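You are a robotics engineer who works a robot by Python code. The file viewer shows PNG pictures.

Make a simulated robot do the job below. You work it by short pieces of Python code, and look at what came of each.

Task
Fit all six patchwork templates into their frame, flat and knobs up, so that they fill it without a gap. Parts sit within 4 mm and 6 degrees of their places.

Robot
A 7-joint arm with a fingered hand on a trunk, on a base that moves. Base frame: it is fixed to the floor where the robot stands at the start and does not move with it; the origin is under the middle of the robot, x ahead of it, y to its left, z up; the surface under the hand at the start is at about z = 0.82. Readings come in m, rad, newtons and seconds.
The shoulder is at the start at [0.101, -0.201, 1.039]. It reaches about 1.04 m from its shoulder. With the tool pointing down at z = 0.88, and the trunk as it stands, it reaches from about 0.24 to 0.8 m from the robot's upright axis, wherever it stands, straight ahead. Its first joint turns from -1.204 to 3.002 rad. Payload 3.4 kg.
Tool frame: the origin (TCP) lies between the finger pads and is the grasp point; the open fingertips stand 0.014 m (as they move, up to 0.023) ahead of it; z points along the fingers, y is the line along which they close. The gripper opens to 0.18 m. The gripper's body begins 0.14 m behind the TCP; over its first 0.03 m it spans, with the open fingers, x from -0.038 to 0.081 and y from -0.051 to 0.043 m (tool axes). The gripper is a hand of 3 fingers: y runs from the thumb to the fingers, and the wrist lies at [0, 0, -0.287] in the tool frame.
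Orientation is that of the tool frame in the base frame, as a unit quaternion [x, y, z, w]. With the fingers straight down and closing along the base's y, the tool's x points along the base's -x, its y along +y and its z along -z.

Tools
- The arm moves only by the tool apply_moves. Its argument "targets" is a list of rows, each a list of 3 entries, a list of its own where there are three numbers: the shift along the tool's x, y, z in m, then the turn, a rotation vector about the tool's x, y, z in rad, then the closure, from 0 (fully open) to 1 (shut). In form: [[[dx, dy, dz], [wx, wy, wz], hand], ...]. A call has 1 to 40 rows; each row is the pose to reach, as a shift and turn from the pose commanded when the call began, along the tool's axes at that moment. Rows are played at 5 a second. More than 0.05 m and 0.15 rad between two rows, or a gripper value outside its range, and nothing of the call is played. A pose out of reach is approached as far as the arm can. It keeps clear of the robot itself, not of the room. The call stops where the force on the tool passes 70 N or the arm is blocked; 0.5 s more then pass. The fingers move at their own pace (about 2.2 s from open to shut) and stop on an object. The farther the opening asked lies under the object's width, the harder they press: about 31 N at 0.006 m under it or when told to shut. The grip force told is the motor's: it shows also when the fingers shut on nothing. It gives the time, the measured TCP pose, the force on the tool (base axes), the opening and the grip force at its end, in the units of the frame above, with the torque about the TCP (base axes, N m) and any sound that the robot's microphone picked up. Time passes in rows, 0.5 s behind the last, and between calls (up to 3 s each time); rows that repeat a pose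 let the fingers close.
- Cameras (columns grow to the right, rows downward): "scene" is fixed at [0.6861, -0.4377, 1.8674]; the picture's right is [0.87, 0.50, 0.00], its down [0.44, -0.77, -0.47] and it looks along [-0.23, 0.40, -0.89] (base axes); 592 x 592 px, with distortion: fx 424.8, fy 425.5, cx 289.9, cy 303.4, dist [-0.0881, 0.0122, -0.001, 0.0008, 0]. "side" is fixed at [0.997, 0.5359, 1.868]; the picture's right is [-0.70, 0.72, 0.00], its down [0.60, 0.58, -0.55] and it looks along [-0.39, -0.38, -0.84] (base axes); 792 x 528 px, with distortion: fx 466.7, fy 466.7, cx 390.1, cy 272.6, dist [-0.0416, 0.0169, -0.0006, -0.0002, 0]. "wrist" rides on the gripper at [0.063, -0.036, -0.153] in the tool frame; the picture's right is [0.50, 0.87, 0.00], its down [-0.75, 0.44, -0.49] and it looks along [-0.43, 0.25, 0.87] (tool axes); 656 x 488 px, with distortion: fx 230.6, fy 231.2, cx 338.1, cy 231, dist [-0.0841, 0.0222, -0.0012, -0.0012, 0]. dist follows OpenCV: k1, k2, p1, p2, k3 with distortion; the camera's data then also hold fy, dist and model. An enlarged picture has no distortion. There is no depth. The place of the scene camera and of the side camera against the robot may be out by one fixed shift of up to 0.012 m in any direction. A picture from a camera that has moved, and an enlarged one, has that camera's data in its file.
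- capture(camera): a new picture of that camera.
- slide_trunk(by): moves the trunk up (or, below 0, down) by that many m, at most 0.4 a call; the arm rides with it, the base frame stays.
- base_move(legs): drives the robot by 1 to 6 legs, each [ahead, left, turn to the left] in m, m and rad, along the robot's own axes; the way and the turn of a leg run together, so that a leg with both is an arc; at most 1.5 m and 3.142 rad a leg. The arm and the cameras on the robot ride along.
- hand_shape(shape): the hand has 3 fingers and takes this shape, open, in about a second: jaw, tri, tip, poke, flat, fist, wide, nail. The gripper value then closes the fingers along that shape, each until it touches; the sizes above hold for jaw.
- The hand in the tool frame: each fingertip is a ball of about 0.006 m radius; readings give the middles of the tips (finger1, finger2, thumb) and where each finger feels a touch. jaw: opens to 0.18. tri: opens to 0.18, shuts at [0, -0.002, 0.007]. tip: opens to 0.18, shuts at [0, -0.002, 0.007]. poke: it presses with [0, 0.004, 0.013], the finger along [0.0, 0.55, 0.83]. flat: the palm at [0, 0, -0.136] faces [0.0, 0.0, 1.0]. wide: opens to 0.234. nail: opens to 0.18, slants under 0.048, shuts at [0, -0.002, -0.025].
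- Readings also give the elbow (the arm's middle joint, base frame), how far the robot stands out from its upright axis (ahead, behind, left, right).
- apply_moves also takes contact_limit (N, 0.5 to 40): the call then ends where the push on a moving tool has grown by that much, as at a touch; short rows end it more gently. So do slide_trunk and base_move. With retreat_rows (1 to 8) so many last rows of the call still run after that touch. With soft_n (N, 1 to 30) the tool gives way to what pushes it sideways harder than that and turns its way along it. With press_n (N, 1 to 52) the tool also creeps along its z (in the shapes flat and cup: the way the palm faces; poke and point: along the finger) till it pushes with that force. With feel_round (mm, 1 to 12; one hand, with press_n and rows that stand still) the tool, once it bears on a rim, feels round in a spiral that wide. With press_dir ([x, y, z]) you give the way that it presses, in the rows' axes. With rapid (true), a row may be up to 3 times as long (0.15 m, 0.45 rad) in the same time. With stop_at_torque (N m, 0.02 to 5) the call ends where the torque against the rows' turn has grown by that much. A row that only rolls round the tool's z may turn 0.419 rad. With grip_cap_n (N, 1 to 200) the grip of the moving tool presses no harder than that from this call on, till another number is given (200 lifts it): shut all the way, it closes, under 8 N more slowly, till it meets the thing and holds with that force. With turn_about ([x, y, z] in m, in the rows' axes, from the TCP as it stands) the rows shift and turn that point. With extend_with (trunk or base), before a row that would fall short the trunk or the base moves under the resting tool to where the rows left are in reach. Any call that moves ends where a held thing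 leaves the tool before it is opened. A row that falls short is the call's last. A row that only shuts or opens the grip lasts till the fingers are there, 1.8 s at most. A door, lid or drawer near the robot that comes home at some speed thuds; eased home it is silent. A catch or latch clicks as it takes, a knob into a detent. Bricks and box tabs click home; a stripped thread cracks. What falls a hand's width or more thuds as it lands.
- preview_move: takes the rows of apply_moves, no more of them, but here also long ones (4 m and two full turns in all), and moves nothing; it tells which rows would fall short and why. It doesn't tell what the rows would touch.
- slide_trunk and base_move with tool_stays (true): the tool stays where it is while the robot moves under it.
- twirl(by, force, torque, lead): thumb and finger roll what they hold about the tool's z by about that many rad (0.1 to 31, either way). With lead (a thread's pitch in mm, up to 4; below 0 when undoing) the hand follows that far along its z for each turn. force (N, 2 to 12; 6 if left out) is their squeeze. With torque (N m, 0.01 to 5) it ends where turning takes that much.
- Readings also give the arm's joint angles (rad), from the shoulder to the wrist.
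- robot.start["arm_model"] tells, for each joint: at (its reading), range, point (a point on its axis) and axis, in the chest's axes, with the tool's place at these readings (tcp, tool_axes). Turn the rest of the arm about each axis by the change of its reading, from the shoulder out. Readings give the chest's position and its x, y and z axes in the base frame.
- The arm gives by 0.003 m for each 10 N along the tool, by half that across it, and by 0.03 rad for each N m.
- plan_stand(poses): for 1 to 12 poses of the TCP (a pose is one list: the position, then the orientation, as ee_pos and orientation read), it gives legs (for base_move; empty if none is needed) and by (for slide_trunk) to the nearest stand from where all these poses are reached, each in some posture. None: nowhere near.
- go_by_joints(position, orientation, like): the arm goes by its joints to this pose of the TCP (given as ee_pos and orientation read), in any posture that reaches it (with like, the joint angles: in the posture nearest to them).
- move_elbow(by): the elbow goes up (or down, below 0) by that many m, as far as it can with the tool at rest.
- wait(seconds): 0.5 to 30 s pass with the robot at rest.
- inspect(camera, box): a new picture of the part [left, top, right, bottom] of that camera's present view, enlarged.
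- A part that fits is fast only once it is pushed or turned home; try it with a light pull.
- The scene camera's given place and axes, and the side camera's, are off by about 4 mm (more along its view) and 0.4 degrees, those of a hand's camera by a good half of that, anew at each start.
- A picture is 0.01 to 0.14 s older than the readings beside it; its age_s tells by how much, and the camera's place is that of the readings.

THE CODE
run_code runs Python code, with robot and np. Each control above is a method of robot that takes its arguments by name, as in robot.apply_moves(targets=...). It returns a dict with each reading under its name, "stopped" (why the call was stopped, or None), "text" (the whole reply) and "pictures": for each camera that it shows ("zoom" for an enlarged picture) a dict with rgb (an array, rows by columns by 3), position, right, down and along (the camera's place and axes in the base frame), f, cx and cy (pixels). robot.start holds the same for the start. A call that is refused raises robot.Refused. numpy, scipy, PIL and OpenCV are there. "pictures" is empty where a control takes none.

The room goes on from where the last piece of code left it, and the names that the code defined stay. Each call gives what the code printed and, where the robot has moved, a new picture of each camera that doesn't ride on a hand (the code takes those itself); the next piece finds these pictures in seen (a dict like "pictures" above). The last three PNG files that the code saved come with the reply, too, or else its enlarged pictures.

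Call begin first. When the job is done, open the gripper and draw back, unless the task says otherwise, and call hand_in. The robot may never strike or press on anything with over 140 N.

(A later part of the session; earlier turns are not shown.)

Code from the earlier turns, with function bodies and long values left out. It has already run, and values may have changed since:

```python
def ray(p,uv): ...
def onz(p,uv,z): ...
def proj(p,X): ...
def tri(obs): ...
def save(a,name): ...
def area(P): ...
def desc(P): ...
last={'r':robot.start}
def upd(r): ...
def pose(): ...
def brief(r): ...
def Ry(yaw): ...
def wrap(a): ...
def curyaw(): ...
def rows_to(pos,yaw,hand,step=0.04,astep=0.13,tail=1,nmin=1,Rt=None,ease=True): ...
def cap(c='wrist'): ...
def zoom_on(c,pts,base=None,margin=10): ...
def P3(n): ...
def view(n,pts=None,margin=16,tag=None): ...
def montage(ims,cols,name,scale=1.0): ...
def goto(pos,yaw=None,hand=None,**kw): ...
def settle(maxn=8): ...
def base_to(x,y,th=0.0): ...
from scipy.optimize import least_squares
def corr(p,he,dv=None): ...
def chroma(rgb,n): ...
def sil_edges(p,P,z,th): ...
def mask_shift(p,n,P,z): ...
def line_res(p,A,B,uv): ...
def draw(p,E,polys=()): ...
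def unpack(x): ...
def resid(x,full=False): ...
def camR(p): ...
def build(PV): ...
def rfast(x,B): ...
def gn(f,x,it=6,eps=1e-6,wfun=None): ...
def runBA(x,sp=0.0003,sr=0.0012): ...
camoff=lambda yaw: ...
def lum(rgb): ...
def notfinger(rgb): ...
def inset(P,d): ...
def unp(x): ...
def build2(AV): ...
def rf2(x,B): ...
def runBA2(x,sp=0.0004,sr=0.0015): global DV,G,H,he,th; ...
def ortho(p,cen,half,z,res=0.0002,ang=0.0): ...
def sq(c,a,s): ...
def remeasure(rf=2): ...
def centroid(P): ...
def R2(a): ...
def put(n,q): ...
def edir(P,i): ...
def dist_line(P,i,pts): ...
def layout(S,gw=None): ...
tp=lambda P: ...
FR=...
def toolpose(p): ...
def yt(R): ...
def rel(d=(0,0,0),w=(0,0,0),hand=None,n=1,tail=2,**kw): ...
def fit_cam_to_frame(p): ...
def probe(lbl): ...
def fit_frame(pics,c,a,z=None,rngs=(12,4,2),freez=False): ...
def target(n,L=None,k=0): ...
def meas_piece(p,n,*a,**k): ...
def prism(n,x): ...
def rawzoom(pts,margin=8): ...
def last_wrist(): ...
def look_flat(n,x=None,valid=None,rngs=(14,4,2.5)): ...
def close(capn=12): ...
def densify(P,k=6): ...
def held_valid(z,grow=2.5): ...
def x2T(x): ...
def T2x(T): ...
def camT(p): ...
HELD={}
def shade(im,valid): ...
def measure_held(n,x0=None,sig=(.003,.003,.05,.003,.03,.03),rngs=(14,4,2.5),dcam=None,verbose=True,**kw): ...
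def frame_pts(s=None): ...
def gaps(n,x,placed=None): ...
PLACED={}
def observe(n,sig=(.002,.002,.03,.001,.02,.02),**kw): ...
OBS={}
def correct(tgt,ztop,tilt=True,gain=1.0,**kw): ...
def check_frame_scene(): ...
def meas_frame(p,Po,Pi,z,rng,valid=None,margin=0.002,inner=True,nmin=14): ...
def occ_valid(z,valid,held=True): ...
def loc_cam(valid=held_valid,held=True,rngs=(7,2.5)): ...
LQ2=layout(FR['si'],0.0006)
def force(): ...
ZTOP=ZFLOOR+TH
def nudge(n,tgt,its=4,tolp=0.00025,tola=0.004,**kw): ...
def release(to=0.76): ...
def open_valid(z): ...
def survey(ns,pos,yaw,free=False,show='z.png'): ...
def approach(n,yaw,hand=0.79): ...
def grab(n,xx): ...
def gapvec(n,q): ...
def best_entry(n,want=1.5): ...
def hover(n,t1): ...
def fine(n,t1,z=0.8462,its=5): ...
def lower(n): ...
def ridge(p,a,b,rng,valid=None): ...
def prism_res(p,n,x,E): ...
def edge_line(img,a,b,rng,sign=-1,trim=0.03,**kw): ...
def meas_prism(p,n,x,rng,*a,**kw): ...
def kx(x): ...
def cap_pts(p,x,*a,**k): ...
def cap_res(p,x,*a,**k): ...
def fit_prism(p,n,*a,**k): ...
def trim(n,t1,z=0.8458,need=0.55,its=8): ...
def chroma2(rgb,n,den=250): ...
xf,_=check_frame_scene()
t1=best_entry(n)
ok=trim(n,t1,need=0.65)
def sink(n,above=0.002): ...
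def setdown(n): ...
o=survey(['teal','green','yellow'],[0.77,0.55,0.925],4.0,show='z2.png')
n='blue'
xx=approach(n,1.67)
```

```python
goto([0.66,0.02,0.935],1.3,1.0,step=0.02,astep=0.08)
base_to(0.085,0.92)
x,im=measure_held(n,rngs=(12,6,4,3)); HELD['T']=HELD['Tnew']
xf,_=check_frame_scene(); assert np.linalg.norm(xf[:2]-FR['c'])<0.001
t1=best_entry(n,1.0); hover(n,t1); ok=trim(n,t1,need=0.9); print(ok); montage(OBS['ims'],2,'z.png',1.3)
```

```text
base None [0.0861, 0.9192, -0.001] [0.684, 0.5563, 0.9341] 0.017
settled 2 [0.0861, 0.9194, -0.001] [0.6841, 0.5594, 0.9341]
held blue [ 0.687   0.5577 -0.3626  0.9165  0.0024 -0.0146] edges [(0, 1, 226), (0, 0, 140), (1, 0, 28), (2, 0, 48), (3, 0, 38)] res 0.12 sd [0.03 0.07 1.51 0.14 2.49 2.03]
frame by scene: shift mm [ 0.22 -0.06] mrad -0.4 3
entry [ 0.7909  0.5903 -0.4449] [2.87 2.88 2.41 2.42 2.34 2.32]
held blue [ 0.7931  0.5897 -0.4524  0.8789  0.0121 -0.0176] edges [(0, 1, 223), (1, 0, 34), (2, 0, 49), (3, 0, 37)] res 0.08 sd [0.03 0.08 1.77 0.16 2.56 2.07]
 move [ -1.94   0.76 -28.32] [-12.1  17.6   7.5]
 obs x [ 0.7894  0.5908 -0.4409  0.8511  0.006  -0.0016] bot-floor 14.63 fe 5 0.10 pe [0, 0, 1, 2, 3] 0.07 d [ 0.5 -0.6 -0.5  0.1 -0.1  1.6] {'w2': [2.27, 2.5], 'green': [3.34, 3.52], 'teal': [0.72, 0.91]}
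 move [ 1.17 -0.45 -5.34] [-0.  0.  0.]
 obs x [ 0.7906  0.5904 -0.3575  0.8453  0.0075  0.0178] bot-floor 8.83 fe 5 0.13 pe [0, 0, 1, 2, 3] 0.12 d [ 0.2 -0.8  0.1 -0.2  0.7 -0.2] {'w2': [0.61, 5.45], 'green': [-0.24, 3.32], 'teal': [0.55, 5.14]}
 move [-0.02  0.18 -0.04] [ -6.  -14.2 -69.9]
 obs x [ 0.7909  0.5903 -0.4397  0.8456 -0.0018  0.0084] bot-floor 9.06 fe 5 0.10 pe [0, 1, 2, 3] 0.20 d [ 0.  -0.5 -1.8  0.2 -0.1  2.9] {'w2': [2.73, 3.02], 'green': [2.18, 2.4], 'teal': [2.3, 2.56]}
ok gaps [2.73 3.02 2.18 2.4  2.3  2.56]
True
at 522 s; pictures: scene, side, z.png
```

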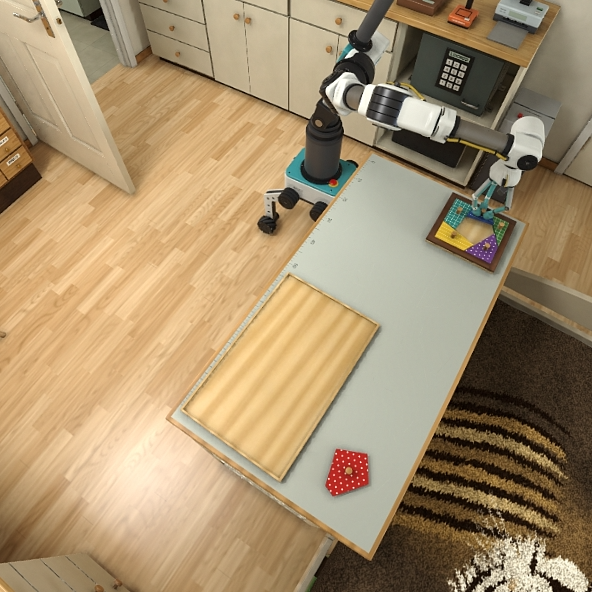

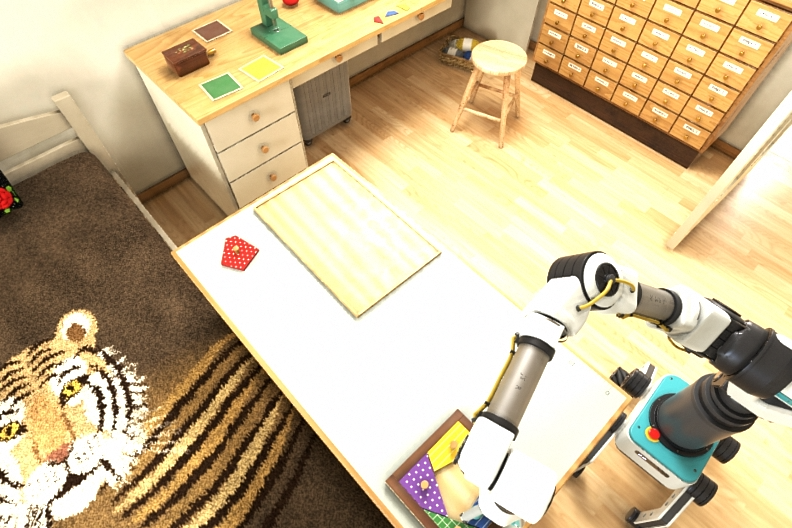

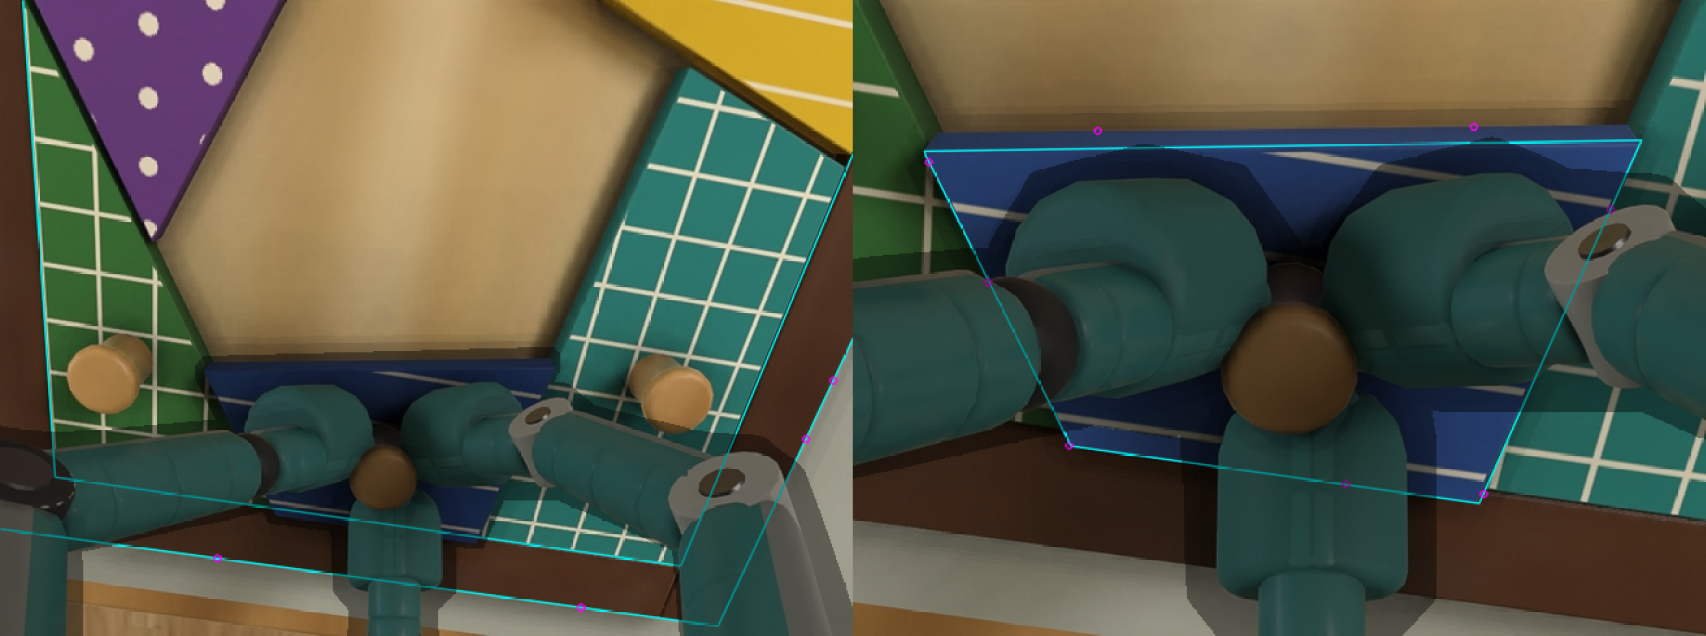

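```python
def final_pose(n,gw=0.45):
    t=target(n,LQ2)
    def f(d):
        g,w=gapvec(n,t+d/1000); o=g[w==0]
        return np.r_[(g[w==1]-gw)*3,o-o.mean(),d*0.02]
    s=least_squares(f,np.zeros(3)); q=t+s.x/1000; print('final',q.round(4),gapvec(n,q)[0].round(2)); return q
observe(n)
if gapvec(n,OBS['x'][:3])[0].min()>0.9 and sink(n):
    tf=final_pose(n,0.5); nudge(n,tf,3,tolp=0.0004,tola=0.007); setdown(n)
montage(OBS['ims'],2,'z.png',1.3)
```

```text
obs x [ 0.791   0.5903 -0.4397  0.8456 -0.0015  0.0082] bot-floor 9.09 fe 5 0.10 pe [0, 1, 2, 3] 0.21 d [ 0.  -0.4 -1.8  0.2 -0.1  2.9] {'w2': [2.74, 3.03], 'green': [2.17, 2.39], 'teal': [2.32, 2.58]}
None [-0.3, 0.1, -0.3]
 obs x [ 0.7911  0.5907 -0.4553  0.8386 -0.0037  0.0039] bot-floor 2.13 fe 5 0.15 pe [0, 0, 1, 2, 3] 0.08 d [ 0.6 -0.7 -1.6 -1.  -0.5  1.8] {'w2': [2.66, 2.1], 'green': [2.34, 1.9], 'teal': [2.69, 2.12]}
final [ 0.7906  0.5927 -0.445 ] [0.5  0.5  1.59 1.59 1.6  1.58]
 nudge [-0.51  1.92] 10.3
 F [0.04, -0.02, -0.38]
 obs x [ 0.7909  0.5927 -0.4493  0.8382 -0.0219  0.0075] bot-floor 1.72 fe 5 0.16 pe [0, 0, 1, 2, 3] 0.10 d [-0.2  0.7 -0.   0.9  0.3  2.3] {'w2': [0.56, 0.32], 'green': [1.44, 1.27], 'teal': [1.97, 1.72]}
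None [-0.3, -0.8, 1.5]
 obs x [ 0.7911  0.5922 -0.4557  0.8367  0.003   0.001 ] bot-floor 0.20 fe 5 0.14 pe [0, 1, 2, 3] 0.09 d [ 0.2 -0.3  0.4 -0.5  0.2  1.7] {'w2': [1.23, 0.64], 'green': [1.71, 1.25], 'teal': [2.4, 1.82]}
F [-0.09 -0.36  1.47]
at 528 s; pictures: scene, side, z.png
```

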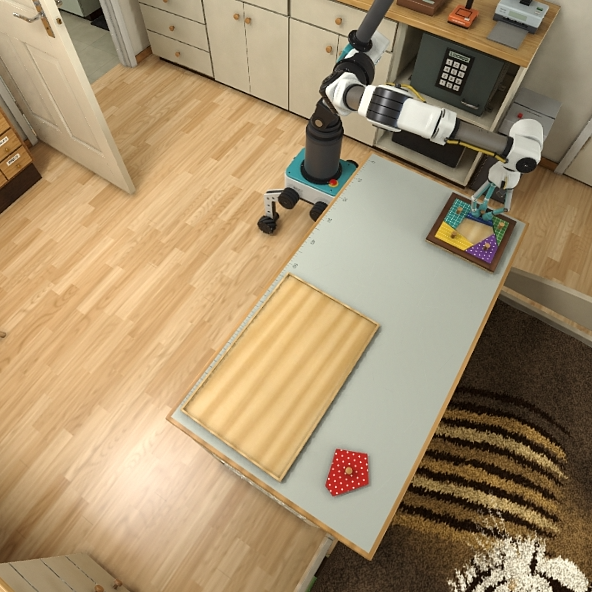

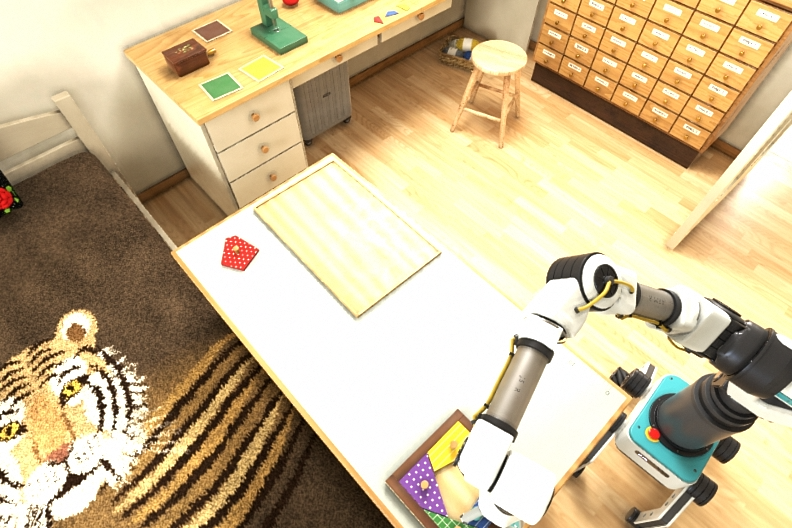

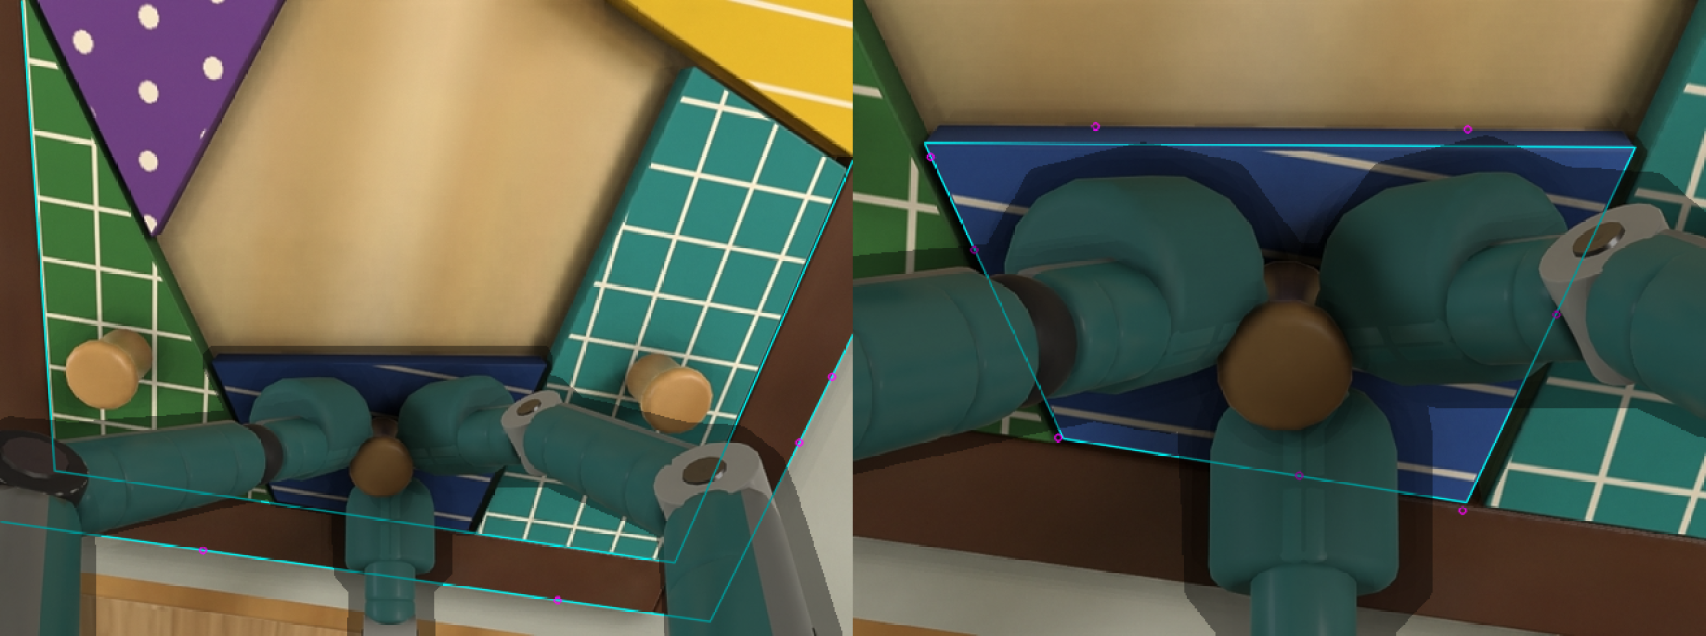

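```python
nudge(n,tf,2,tolp=0.0003,tola=0.006)
PLACED[n]=OBS['x'].copy(); release(0.82)
USECAP=False
o1=survey(['blue','teal','green','yellow','purple'],[0.785,0.545,0.925],1.1,show='z.png')
o2=survey(['blue','teal','green','yellow','purple'],[0.785,0.52,0.925],4.1,show='z2.png')
USECAP=True
```

```text
nudge [-0.51  0.48] 10.7
 F [0.15, -1.38, 2.29]
 obs x [ 0.7911  0.5926 -0.4477  0.8367  0.0031  0.0017] bot-floor 0.22 fe 5 0.16 pe [0, 0, 1, 2, 3] 0.07 d [ 0.9  0.4  0.7 -0.1 -0.5  1.4] {'w2': [0.57, 0.43], 'green': [1.27, 1.16], 'teal': [2.12, 1.96]}
 nudge [-0.47  0.03] 2.7
 F [1.69, -1.07, 1.54]
 obs x [ 0.7907  0.5928 -0.444   0.8367  0.0026  0.0008] bot-floor 0.19 fe 5 0.17 pe [0, 0, 1, 2, 3] 0.08 d [ 0.8  0.4  0.7 -0.2 -0.5  1.4] {'w2': [0.37, 0.43], 'green': [1.47, 1.51], 'teal': [1.6, 1.63]}
{'stopped': None, 'mean force': [0.35, -0.39, 0.35], 'gripper_width': 0.0331, 'touch': None}
frame edges [0, 1, 2, 3, 1, 2, 3] 0.2 d [ 0.4  0.3  0.5 -0.8  1.1  0.1]
blue [ 0.7903  0.5929 -0.445   0.8366 -0.0001 -0.    ] [0, 1, 2, 3] res 0.09 moved [-0.35  0.16 -0.98]
teal [ 0.7237  0.5665 -0.6668  0.8365 -0.0001 -0.    ] [0, 2, 3] res 0.04 moved [-0.24  0.24 -0.38]
green [ 0.8582  0.5773 -1.2094  0.8366  0.0001 -0.0001] [1, 2, 0] res 0.2 moved [0.16 0.04 0.33]
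yellow [0.7402 0.4671 0.5333 0.8368 0.     0.0002] [0, 1, 2, 3] res 0.15 moved [ 0.08  0.09 -0.53]
purple [ 0.8416  0.4757 -1.5168  0.8366  0.     -0.0001] [0, 1, 2, 3] res 0.55 moved [ 0.16 -0.03  0.1 ]
frame edges [0, 1, 2, 3, 1, 3] 0.08 d [ 0.3 -0.6 -0.2  1.7 -0.3 -0. ]
blue [ 0.7906  0.5926 -0.4447  0.8366 -0.     -0.    ] [0, 1, 2, 3] res 0.22 moved [-0.01 -0.18 -0.71]
teal [ 0.7238  0.5663 -0.6665  0.8366 -0.0001  0.    ] [0, 2, 3] res 0.04 moved [-0.12  0.02 -0.01]
green [ 0.8584  0.5771 -1.2086  0.8366 -0.     -0.0001] [1, 2, 0] res 0.29 moved [ 0.37 -0.18  1.17]
yellow [ 0.7402  0.4669  0.5321  0.8366 -0.0001  0.    ] [0, 1, 2, 3] res 0.1 moved [ 0.14 -0.06 -1.66]
purple [ 0.8417  0.4755 -1.519   0.8365 -0.0001  0.0001] [0, 1, 2, 3] res 0.05 moved [ 0.23 -0.24 -2.08]
at 546 s; pictures: scene, side, z.png, z2.png
```

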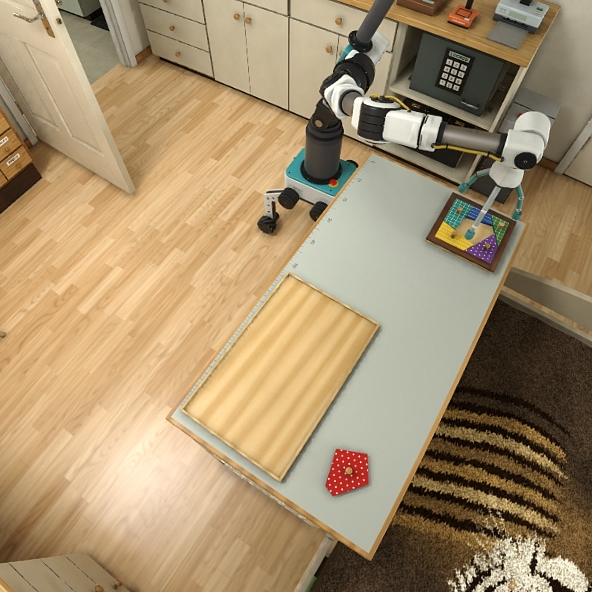

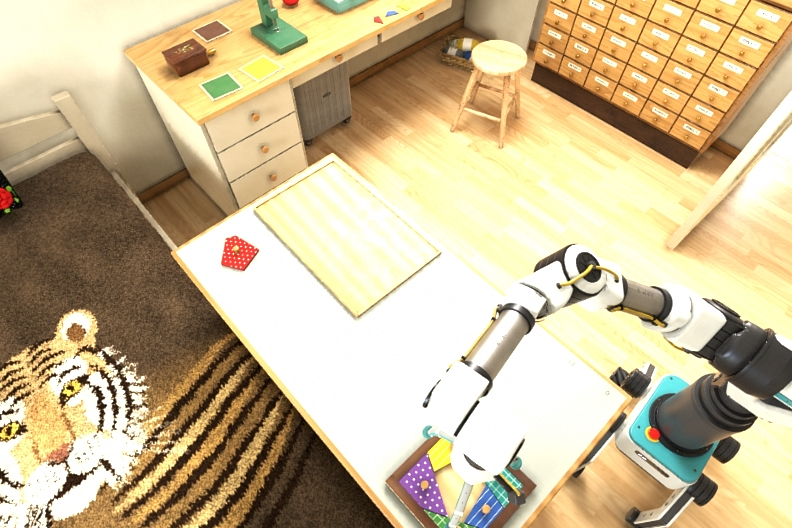

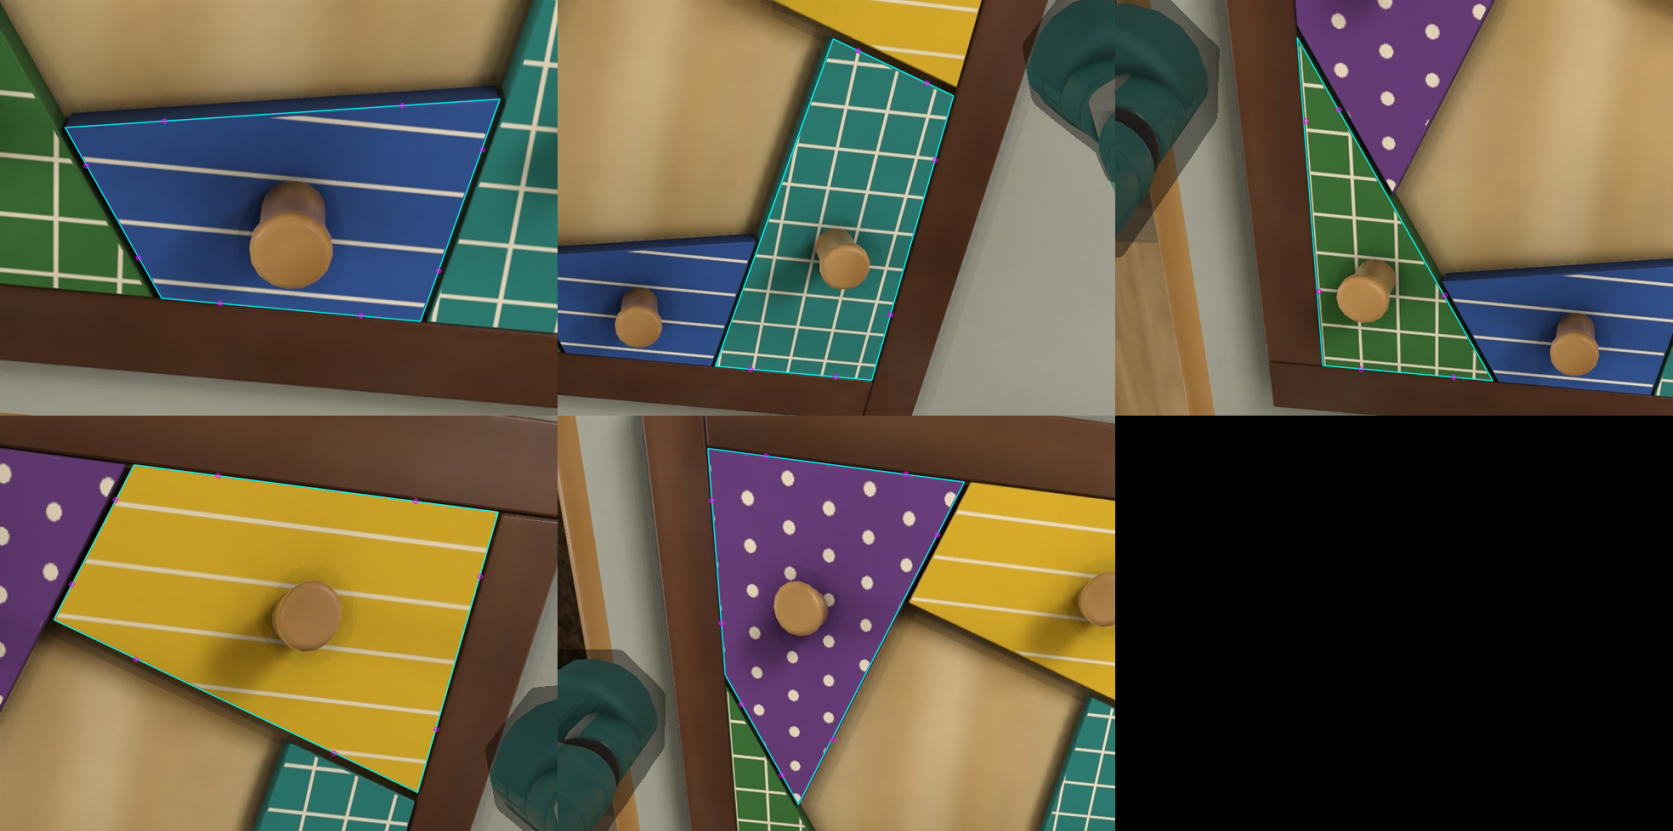

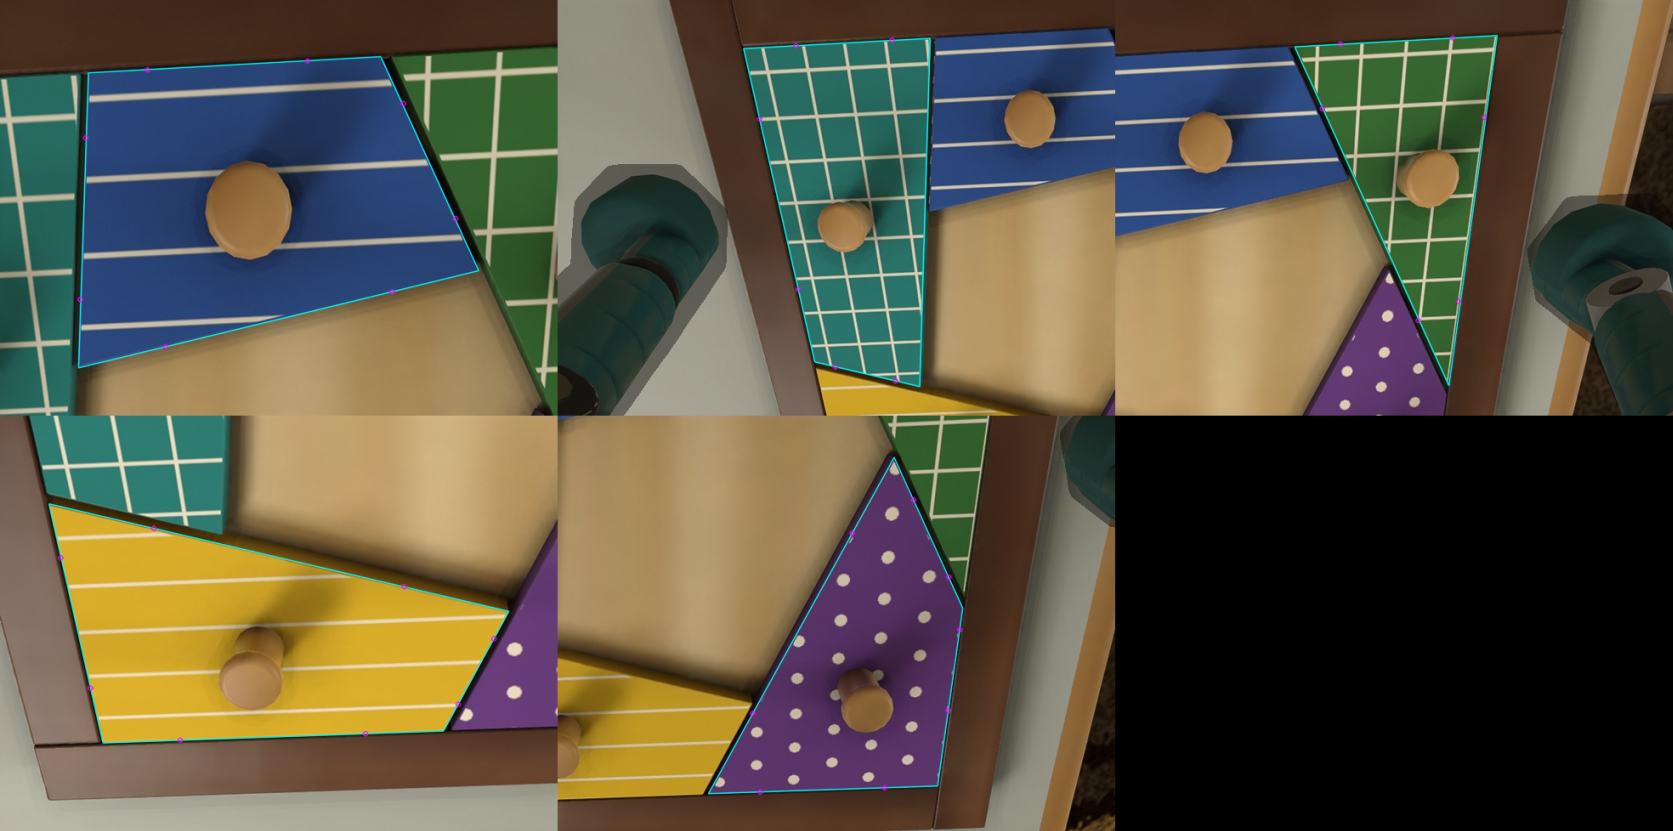

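```python
for k in o1: PLACED[k]=(o1[k]+o2[k])/2
n='red'; t1=best_entry(n)
goto([0.70,0.58,0.95],1.22,0)
base_to(0.03,0.05)
USECAP=False
xx=approach(n,1.22)
USECAP=True
grab(n,xx); print(last['r']['elbow'],last['r']['chest position'])
```

```text
entry [0.7922 0.529  2.4509] [1.93 1.93 2.23 2.23 1.76 1.89 1.93 1.81 1.91 1.88]
base None [0.0292, 0.0503, -0.001] [0.645, -0.2851, 0.9503] 0.1801
settled 2 [0.0292, 0.0502, -0.001] [0.6448, -0.2874, 0.9495]
red pose [ 0.7568 -0.2866 -0.0014  0.8273  0.0003  0.0001] edges [0, 2, 3, 4] res 0.04 rel tool [ -1.77  -0.02 -54.12]
{'stopped': None, 'time': 568.7, 'ee_pos': [0.7544, -0.2858, 0.8465], 'orientation': [-0.574, 0.819, -0.001, 0.0], 'contact_force': [0.1, -0.6, -0.2], 'gripper_width': 0.0382, 'finger_force': 0.1, 'fingertips': [[0.0216, 0.0137, 0.0062], [-0.022, 0.0129, 0.007], [0.0006, -0.0246, 0.0076]]}
{'stopped': None, 'contact_force': [0.0, -0.2, 0.2], 'mean force': [-0.02, 0.08, 0.1], 'gripper_width': 0.0183, 'finger_force': 11.8, 'fingertips': [[0.0077, 0.0037, 0.0051], [-0.0076, 0.0049, 0.0044], [-0.0003, -0.0129, 0.0056]], 'touch': [[0.004, 0.0017, 0.0044], [-0.0063, 0.0025, 0.0038], [-0.0002, -0.0091, 0.0045]]}
held red [ 0.7587 -0.2855 -0.0151  0.8296  0.0084  0.0116] edges [(0, 0, 54), (2, 0, 49), (3, 0, 56), (4, 0, 84)] res 0.07 sd [0.03 0.05 1.08 0.1  1.54 1.65]
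held red [ 0.759  -0.2868 -0.0053  0.9014  0.0084  0.0091] edges [(0, 0, 58), (2, 0, 51), (3, 0, 56), (4, 0, 90)] res 0.05 sd [0.03 0.05 1.09 0.1  1.56 1.67]
[0.403, -0.3656, 1.1923] [0.1454, 0.0454, 0.9906]
at 575 s; pictures: scene, side, a.png, z.png
```

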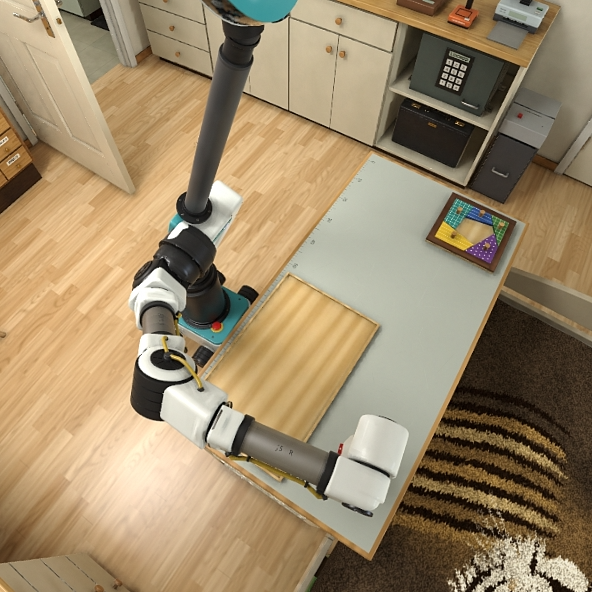

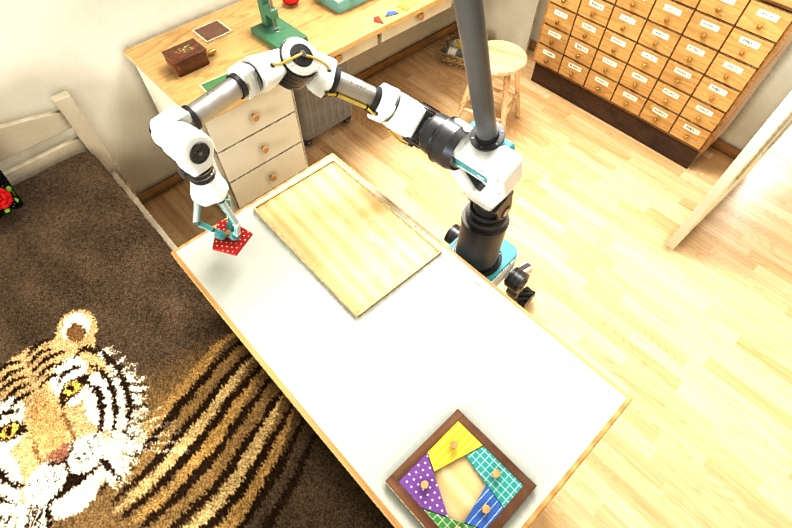

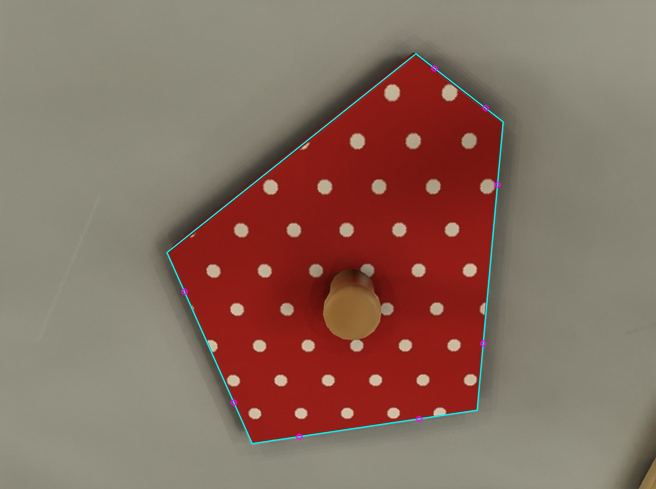

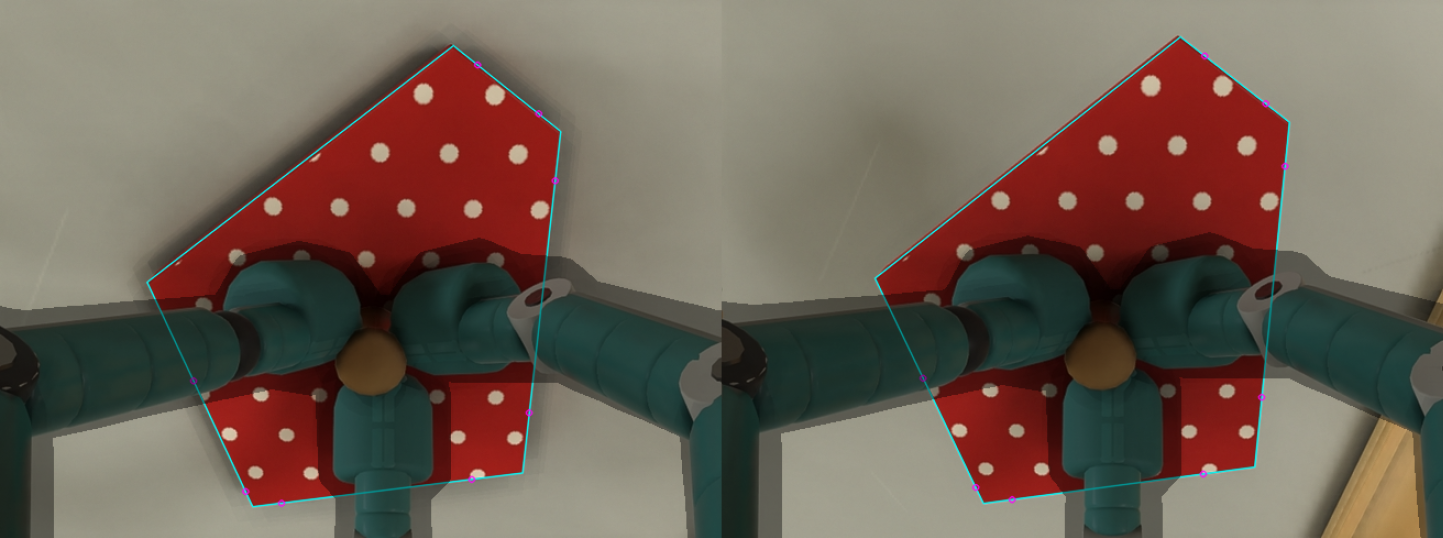

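```python
goto([0.63,-0.31,0.94],3.5,1.0,step=0.02,astep=0.08)
x,im=measure_held(n,rngs=(12,6,4,3)); HELD['T']=HELD['Tnew']
base_to(0.085,0.91)
x,im=measure_held(n,rngs=(12,6,4,3)); HELD['T']=HELD['Tnew']
xf,_=check_frame_scene(); assert np.linalg.norm(xf[:2]-FR['c'])<0.001
hover(n,t1); ok=trim(n,t1,need=1.1); print(ok); montage(OBS['ims'],2,'z.png',1.3)
```

```text
held red [ 0.6286 -0.3083  2.2695  0.9208 -0.02    0.0125] edges [(0, 0, 53), (2, 0, 50), (3, 0, 55), (4, 0, 88)] res 0.01 sd [0.03 0.05 1.07 0.1  1.68 1.57]
base None [0.0797, 0.912, 0.0] [0.6832, 0.5509, 0.9381] 0.0188
settled 1 [0.082, 0.9073, 0.002] [0.6827, 0.5502, 0.9394]
held red [ 0.682   0.5519  2.2647  0.9216 -0.011   0.0141] edges [(0, 0, 42), (2, 0, 53), (3, 0, 54), (4, 0, 79)] res 0.11 sd [0.04 0.05 1.09 0.1  1.69 1.56]
frame by scene: shift mm [ 0.21 -0.06] mrad -0.3 3
held red [ 0.7907  0.5303  2.45    0.8779 -0.0097  0.0183] edges [(0, 0, 57), (2, 0, 49), (3, 0, 49), (4, 0, 80)] res 0.06 sd [0.03 0.06 1.09 0.1  1.67 1.61]
 move [  1.24  -1.5  -27.43] [  9.7 -18.3   0.9]
 obs x [0.7921 0.5298 2.4583 0.8507 0.0007 0.0019] bot-floor 14.22 fe 8 0.10 pe [0, 2, 3, 4] 0.04 d [-0.2  0.1  0.2  2.2  0.   0.3] {'yellow': [2.37, 2.92], 'green': [1.9, 2.11], 'purple': [1.94, 2.7], 'blue': [0.72, 1.24], 'teal': [1.45, 1.92]}
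 move [ 0.06 -0.67 -4.93] [-0.  -0.  -5.9]
 obs x [0.7921 0.5291 2.4642 0.846  0.001  0.0055] bot-floor 9.52 fe 8 0.09 pe [0, 2, 3, 4] 0.06 d [ 0.3 -0.8 -1.   3.6 -0.2  2.6] {'yellow': [1.46, 2.44], 'green': [2.19, 2.57], 'purple': [1.37, 2.64], 'blue': [1.13, 2.15], 'teal': [1.43, 2.28]}
ok gaps [1.46 2.44 2.19 2.57 1.37 2.64 1.13 2.15 1.43 2.28]
True
at 595 s; pictures: scene, side, z.png
```

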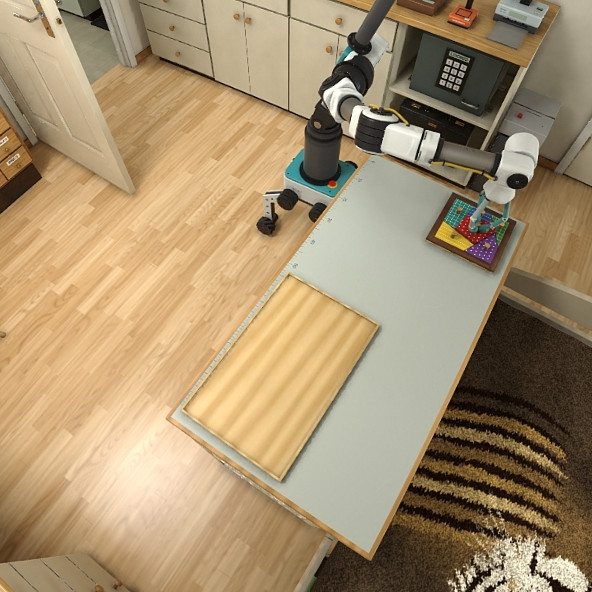

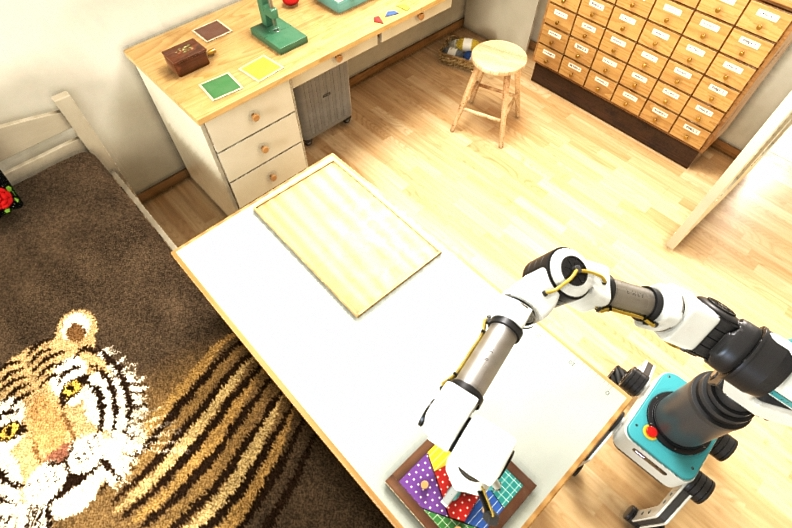

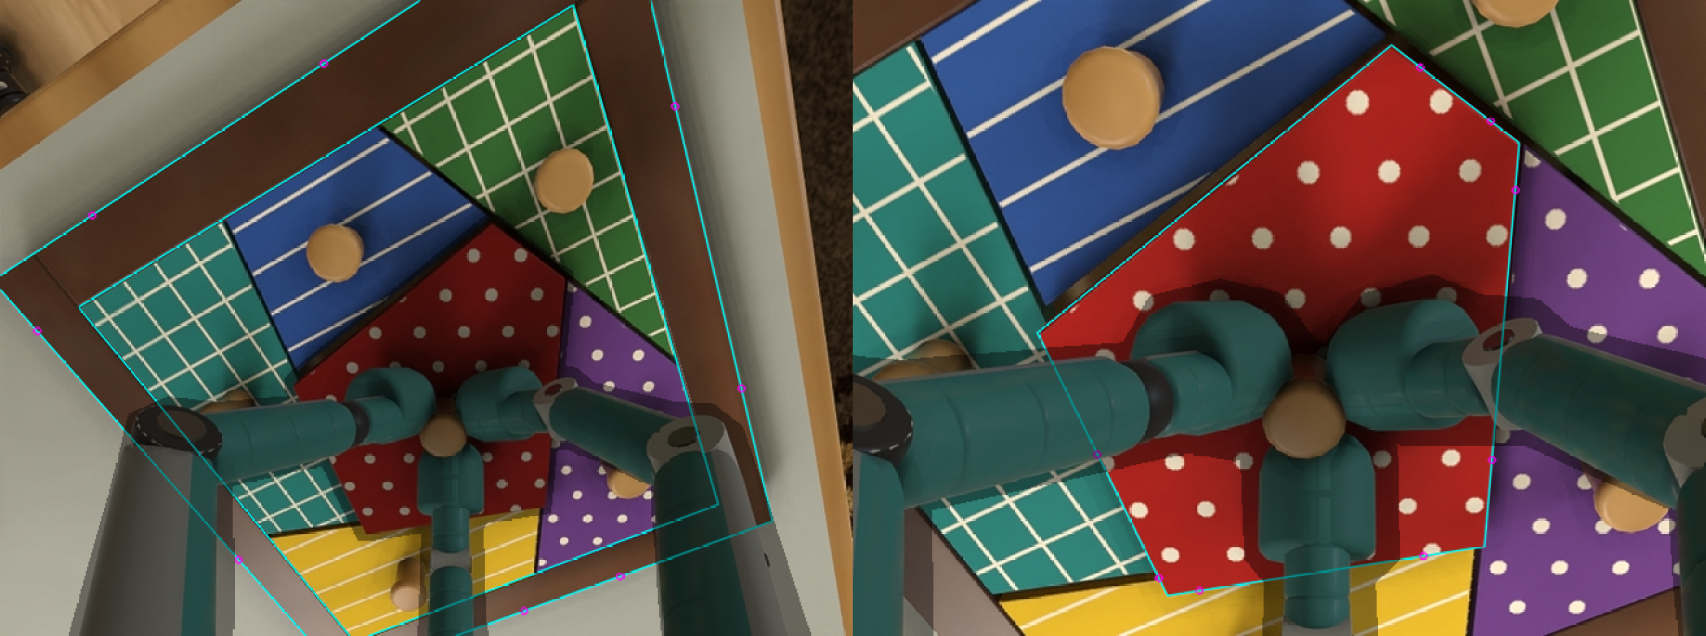

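```python
nudge(n,t1,1)
if gapvec(n,OBS['x'][:3])[0].min()>0.9 and sink(n):
    nudge(n,t1,2,tolp=0.0005,tola=0.01); setdown(n)
montage(OBS['ims'],2,'z.png',1.3)
```

```text
nudge [ 0.11 -0.12] -13.3
 F [0.23, 0.02, -0.6]
 obs x [0.7922 0.5291 2.4476 0.8457 0.0038 0.0086] bot-floor 9.17 fe 8 0.09 pe [0, 2, 3, 4] 0.04 d [ 1.3  0.5  0.1  1.  -1.5 -0. ] {'yellow': [2.14, 1.9], 'green': [2.28, 2.18], 'purple': [2.02, 1.87], 'blue': [1.97, 1.57], 'teal': [1.89, 1.64]}
None [0.0, -1.0, 0.0]
 obs x [ 0.7924  0.5292  2.4419  0.8398 -0.0054  0.0153] bot-floor 3.30 fe 8 0.09 pe [0, 2, 3] 0.15 d [ 0.1 -0.6 -1.1  0.8 -1.1  1.9] {'yellow': [2.61, 1.94], 'green': [2.05, 1.79], 'purple': [2.13, 1.49], 'blue': [2.13, 1.24], 'teal': [2.24, 1.6]}
stopped in row 7: the force on the tool changed by as much as was asked; the commanded pose now lies on the row's line, as far along as the tool got [0.0, -0.2, 0.5]
 obs x [0.7917 0.529  2.4301 0.8373 0.0003 0.0082] bot-floor 0.79 fe 8 0.13 pe [0, 2, 3, 4] 0.39 d [ 0.3  0.6  0.4  2.2 -0.8  0.8] {'yellow': [2.71, 1.15], 'green': [2.84, 2.23], 'purple': [3.15, 1.46], 'blue': [2.81, 0.91], 'teal': [1.92, 0.48]}
F [ 0.03 -0.49  0.96]
at 601 s; pictures: scene, side, z.png
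```

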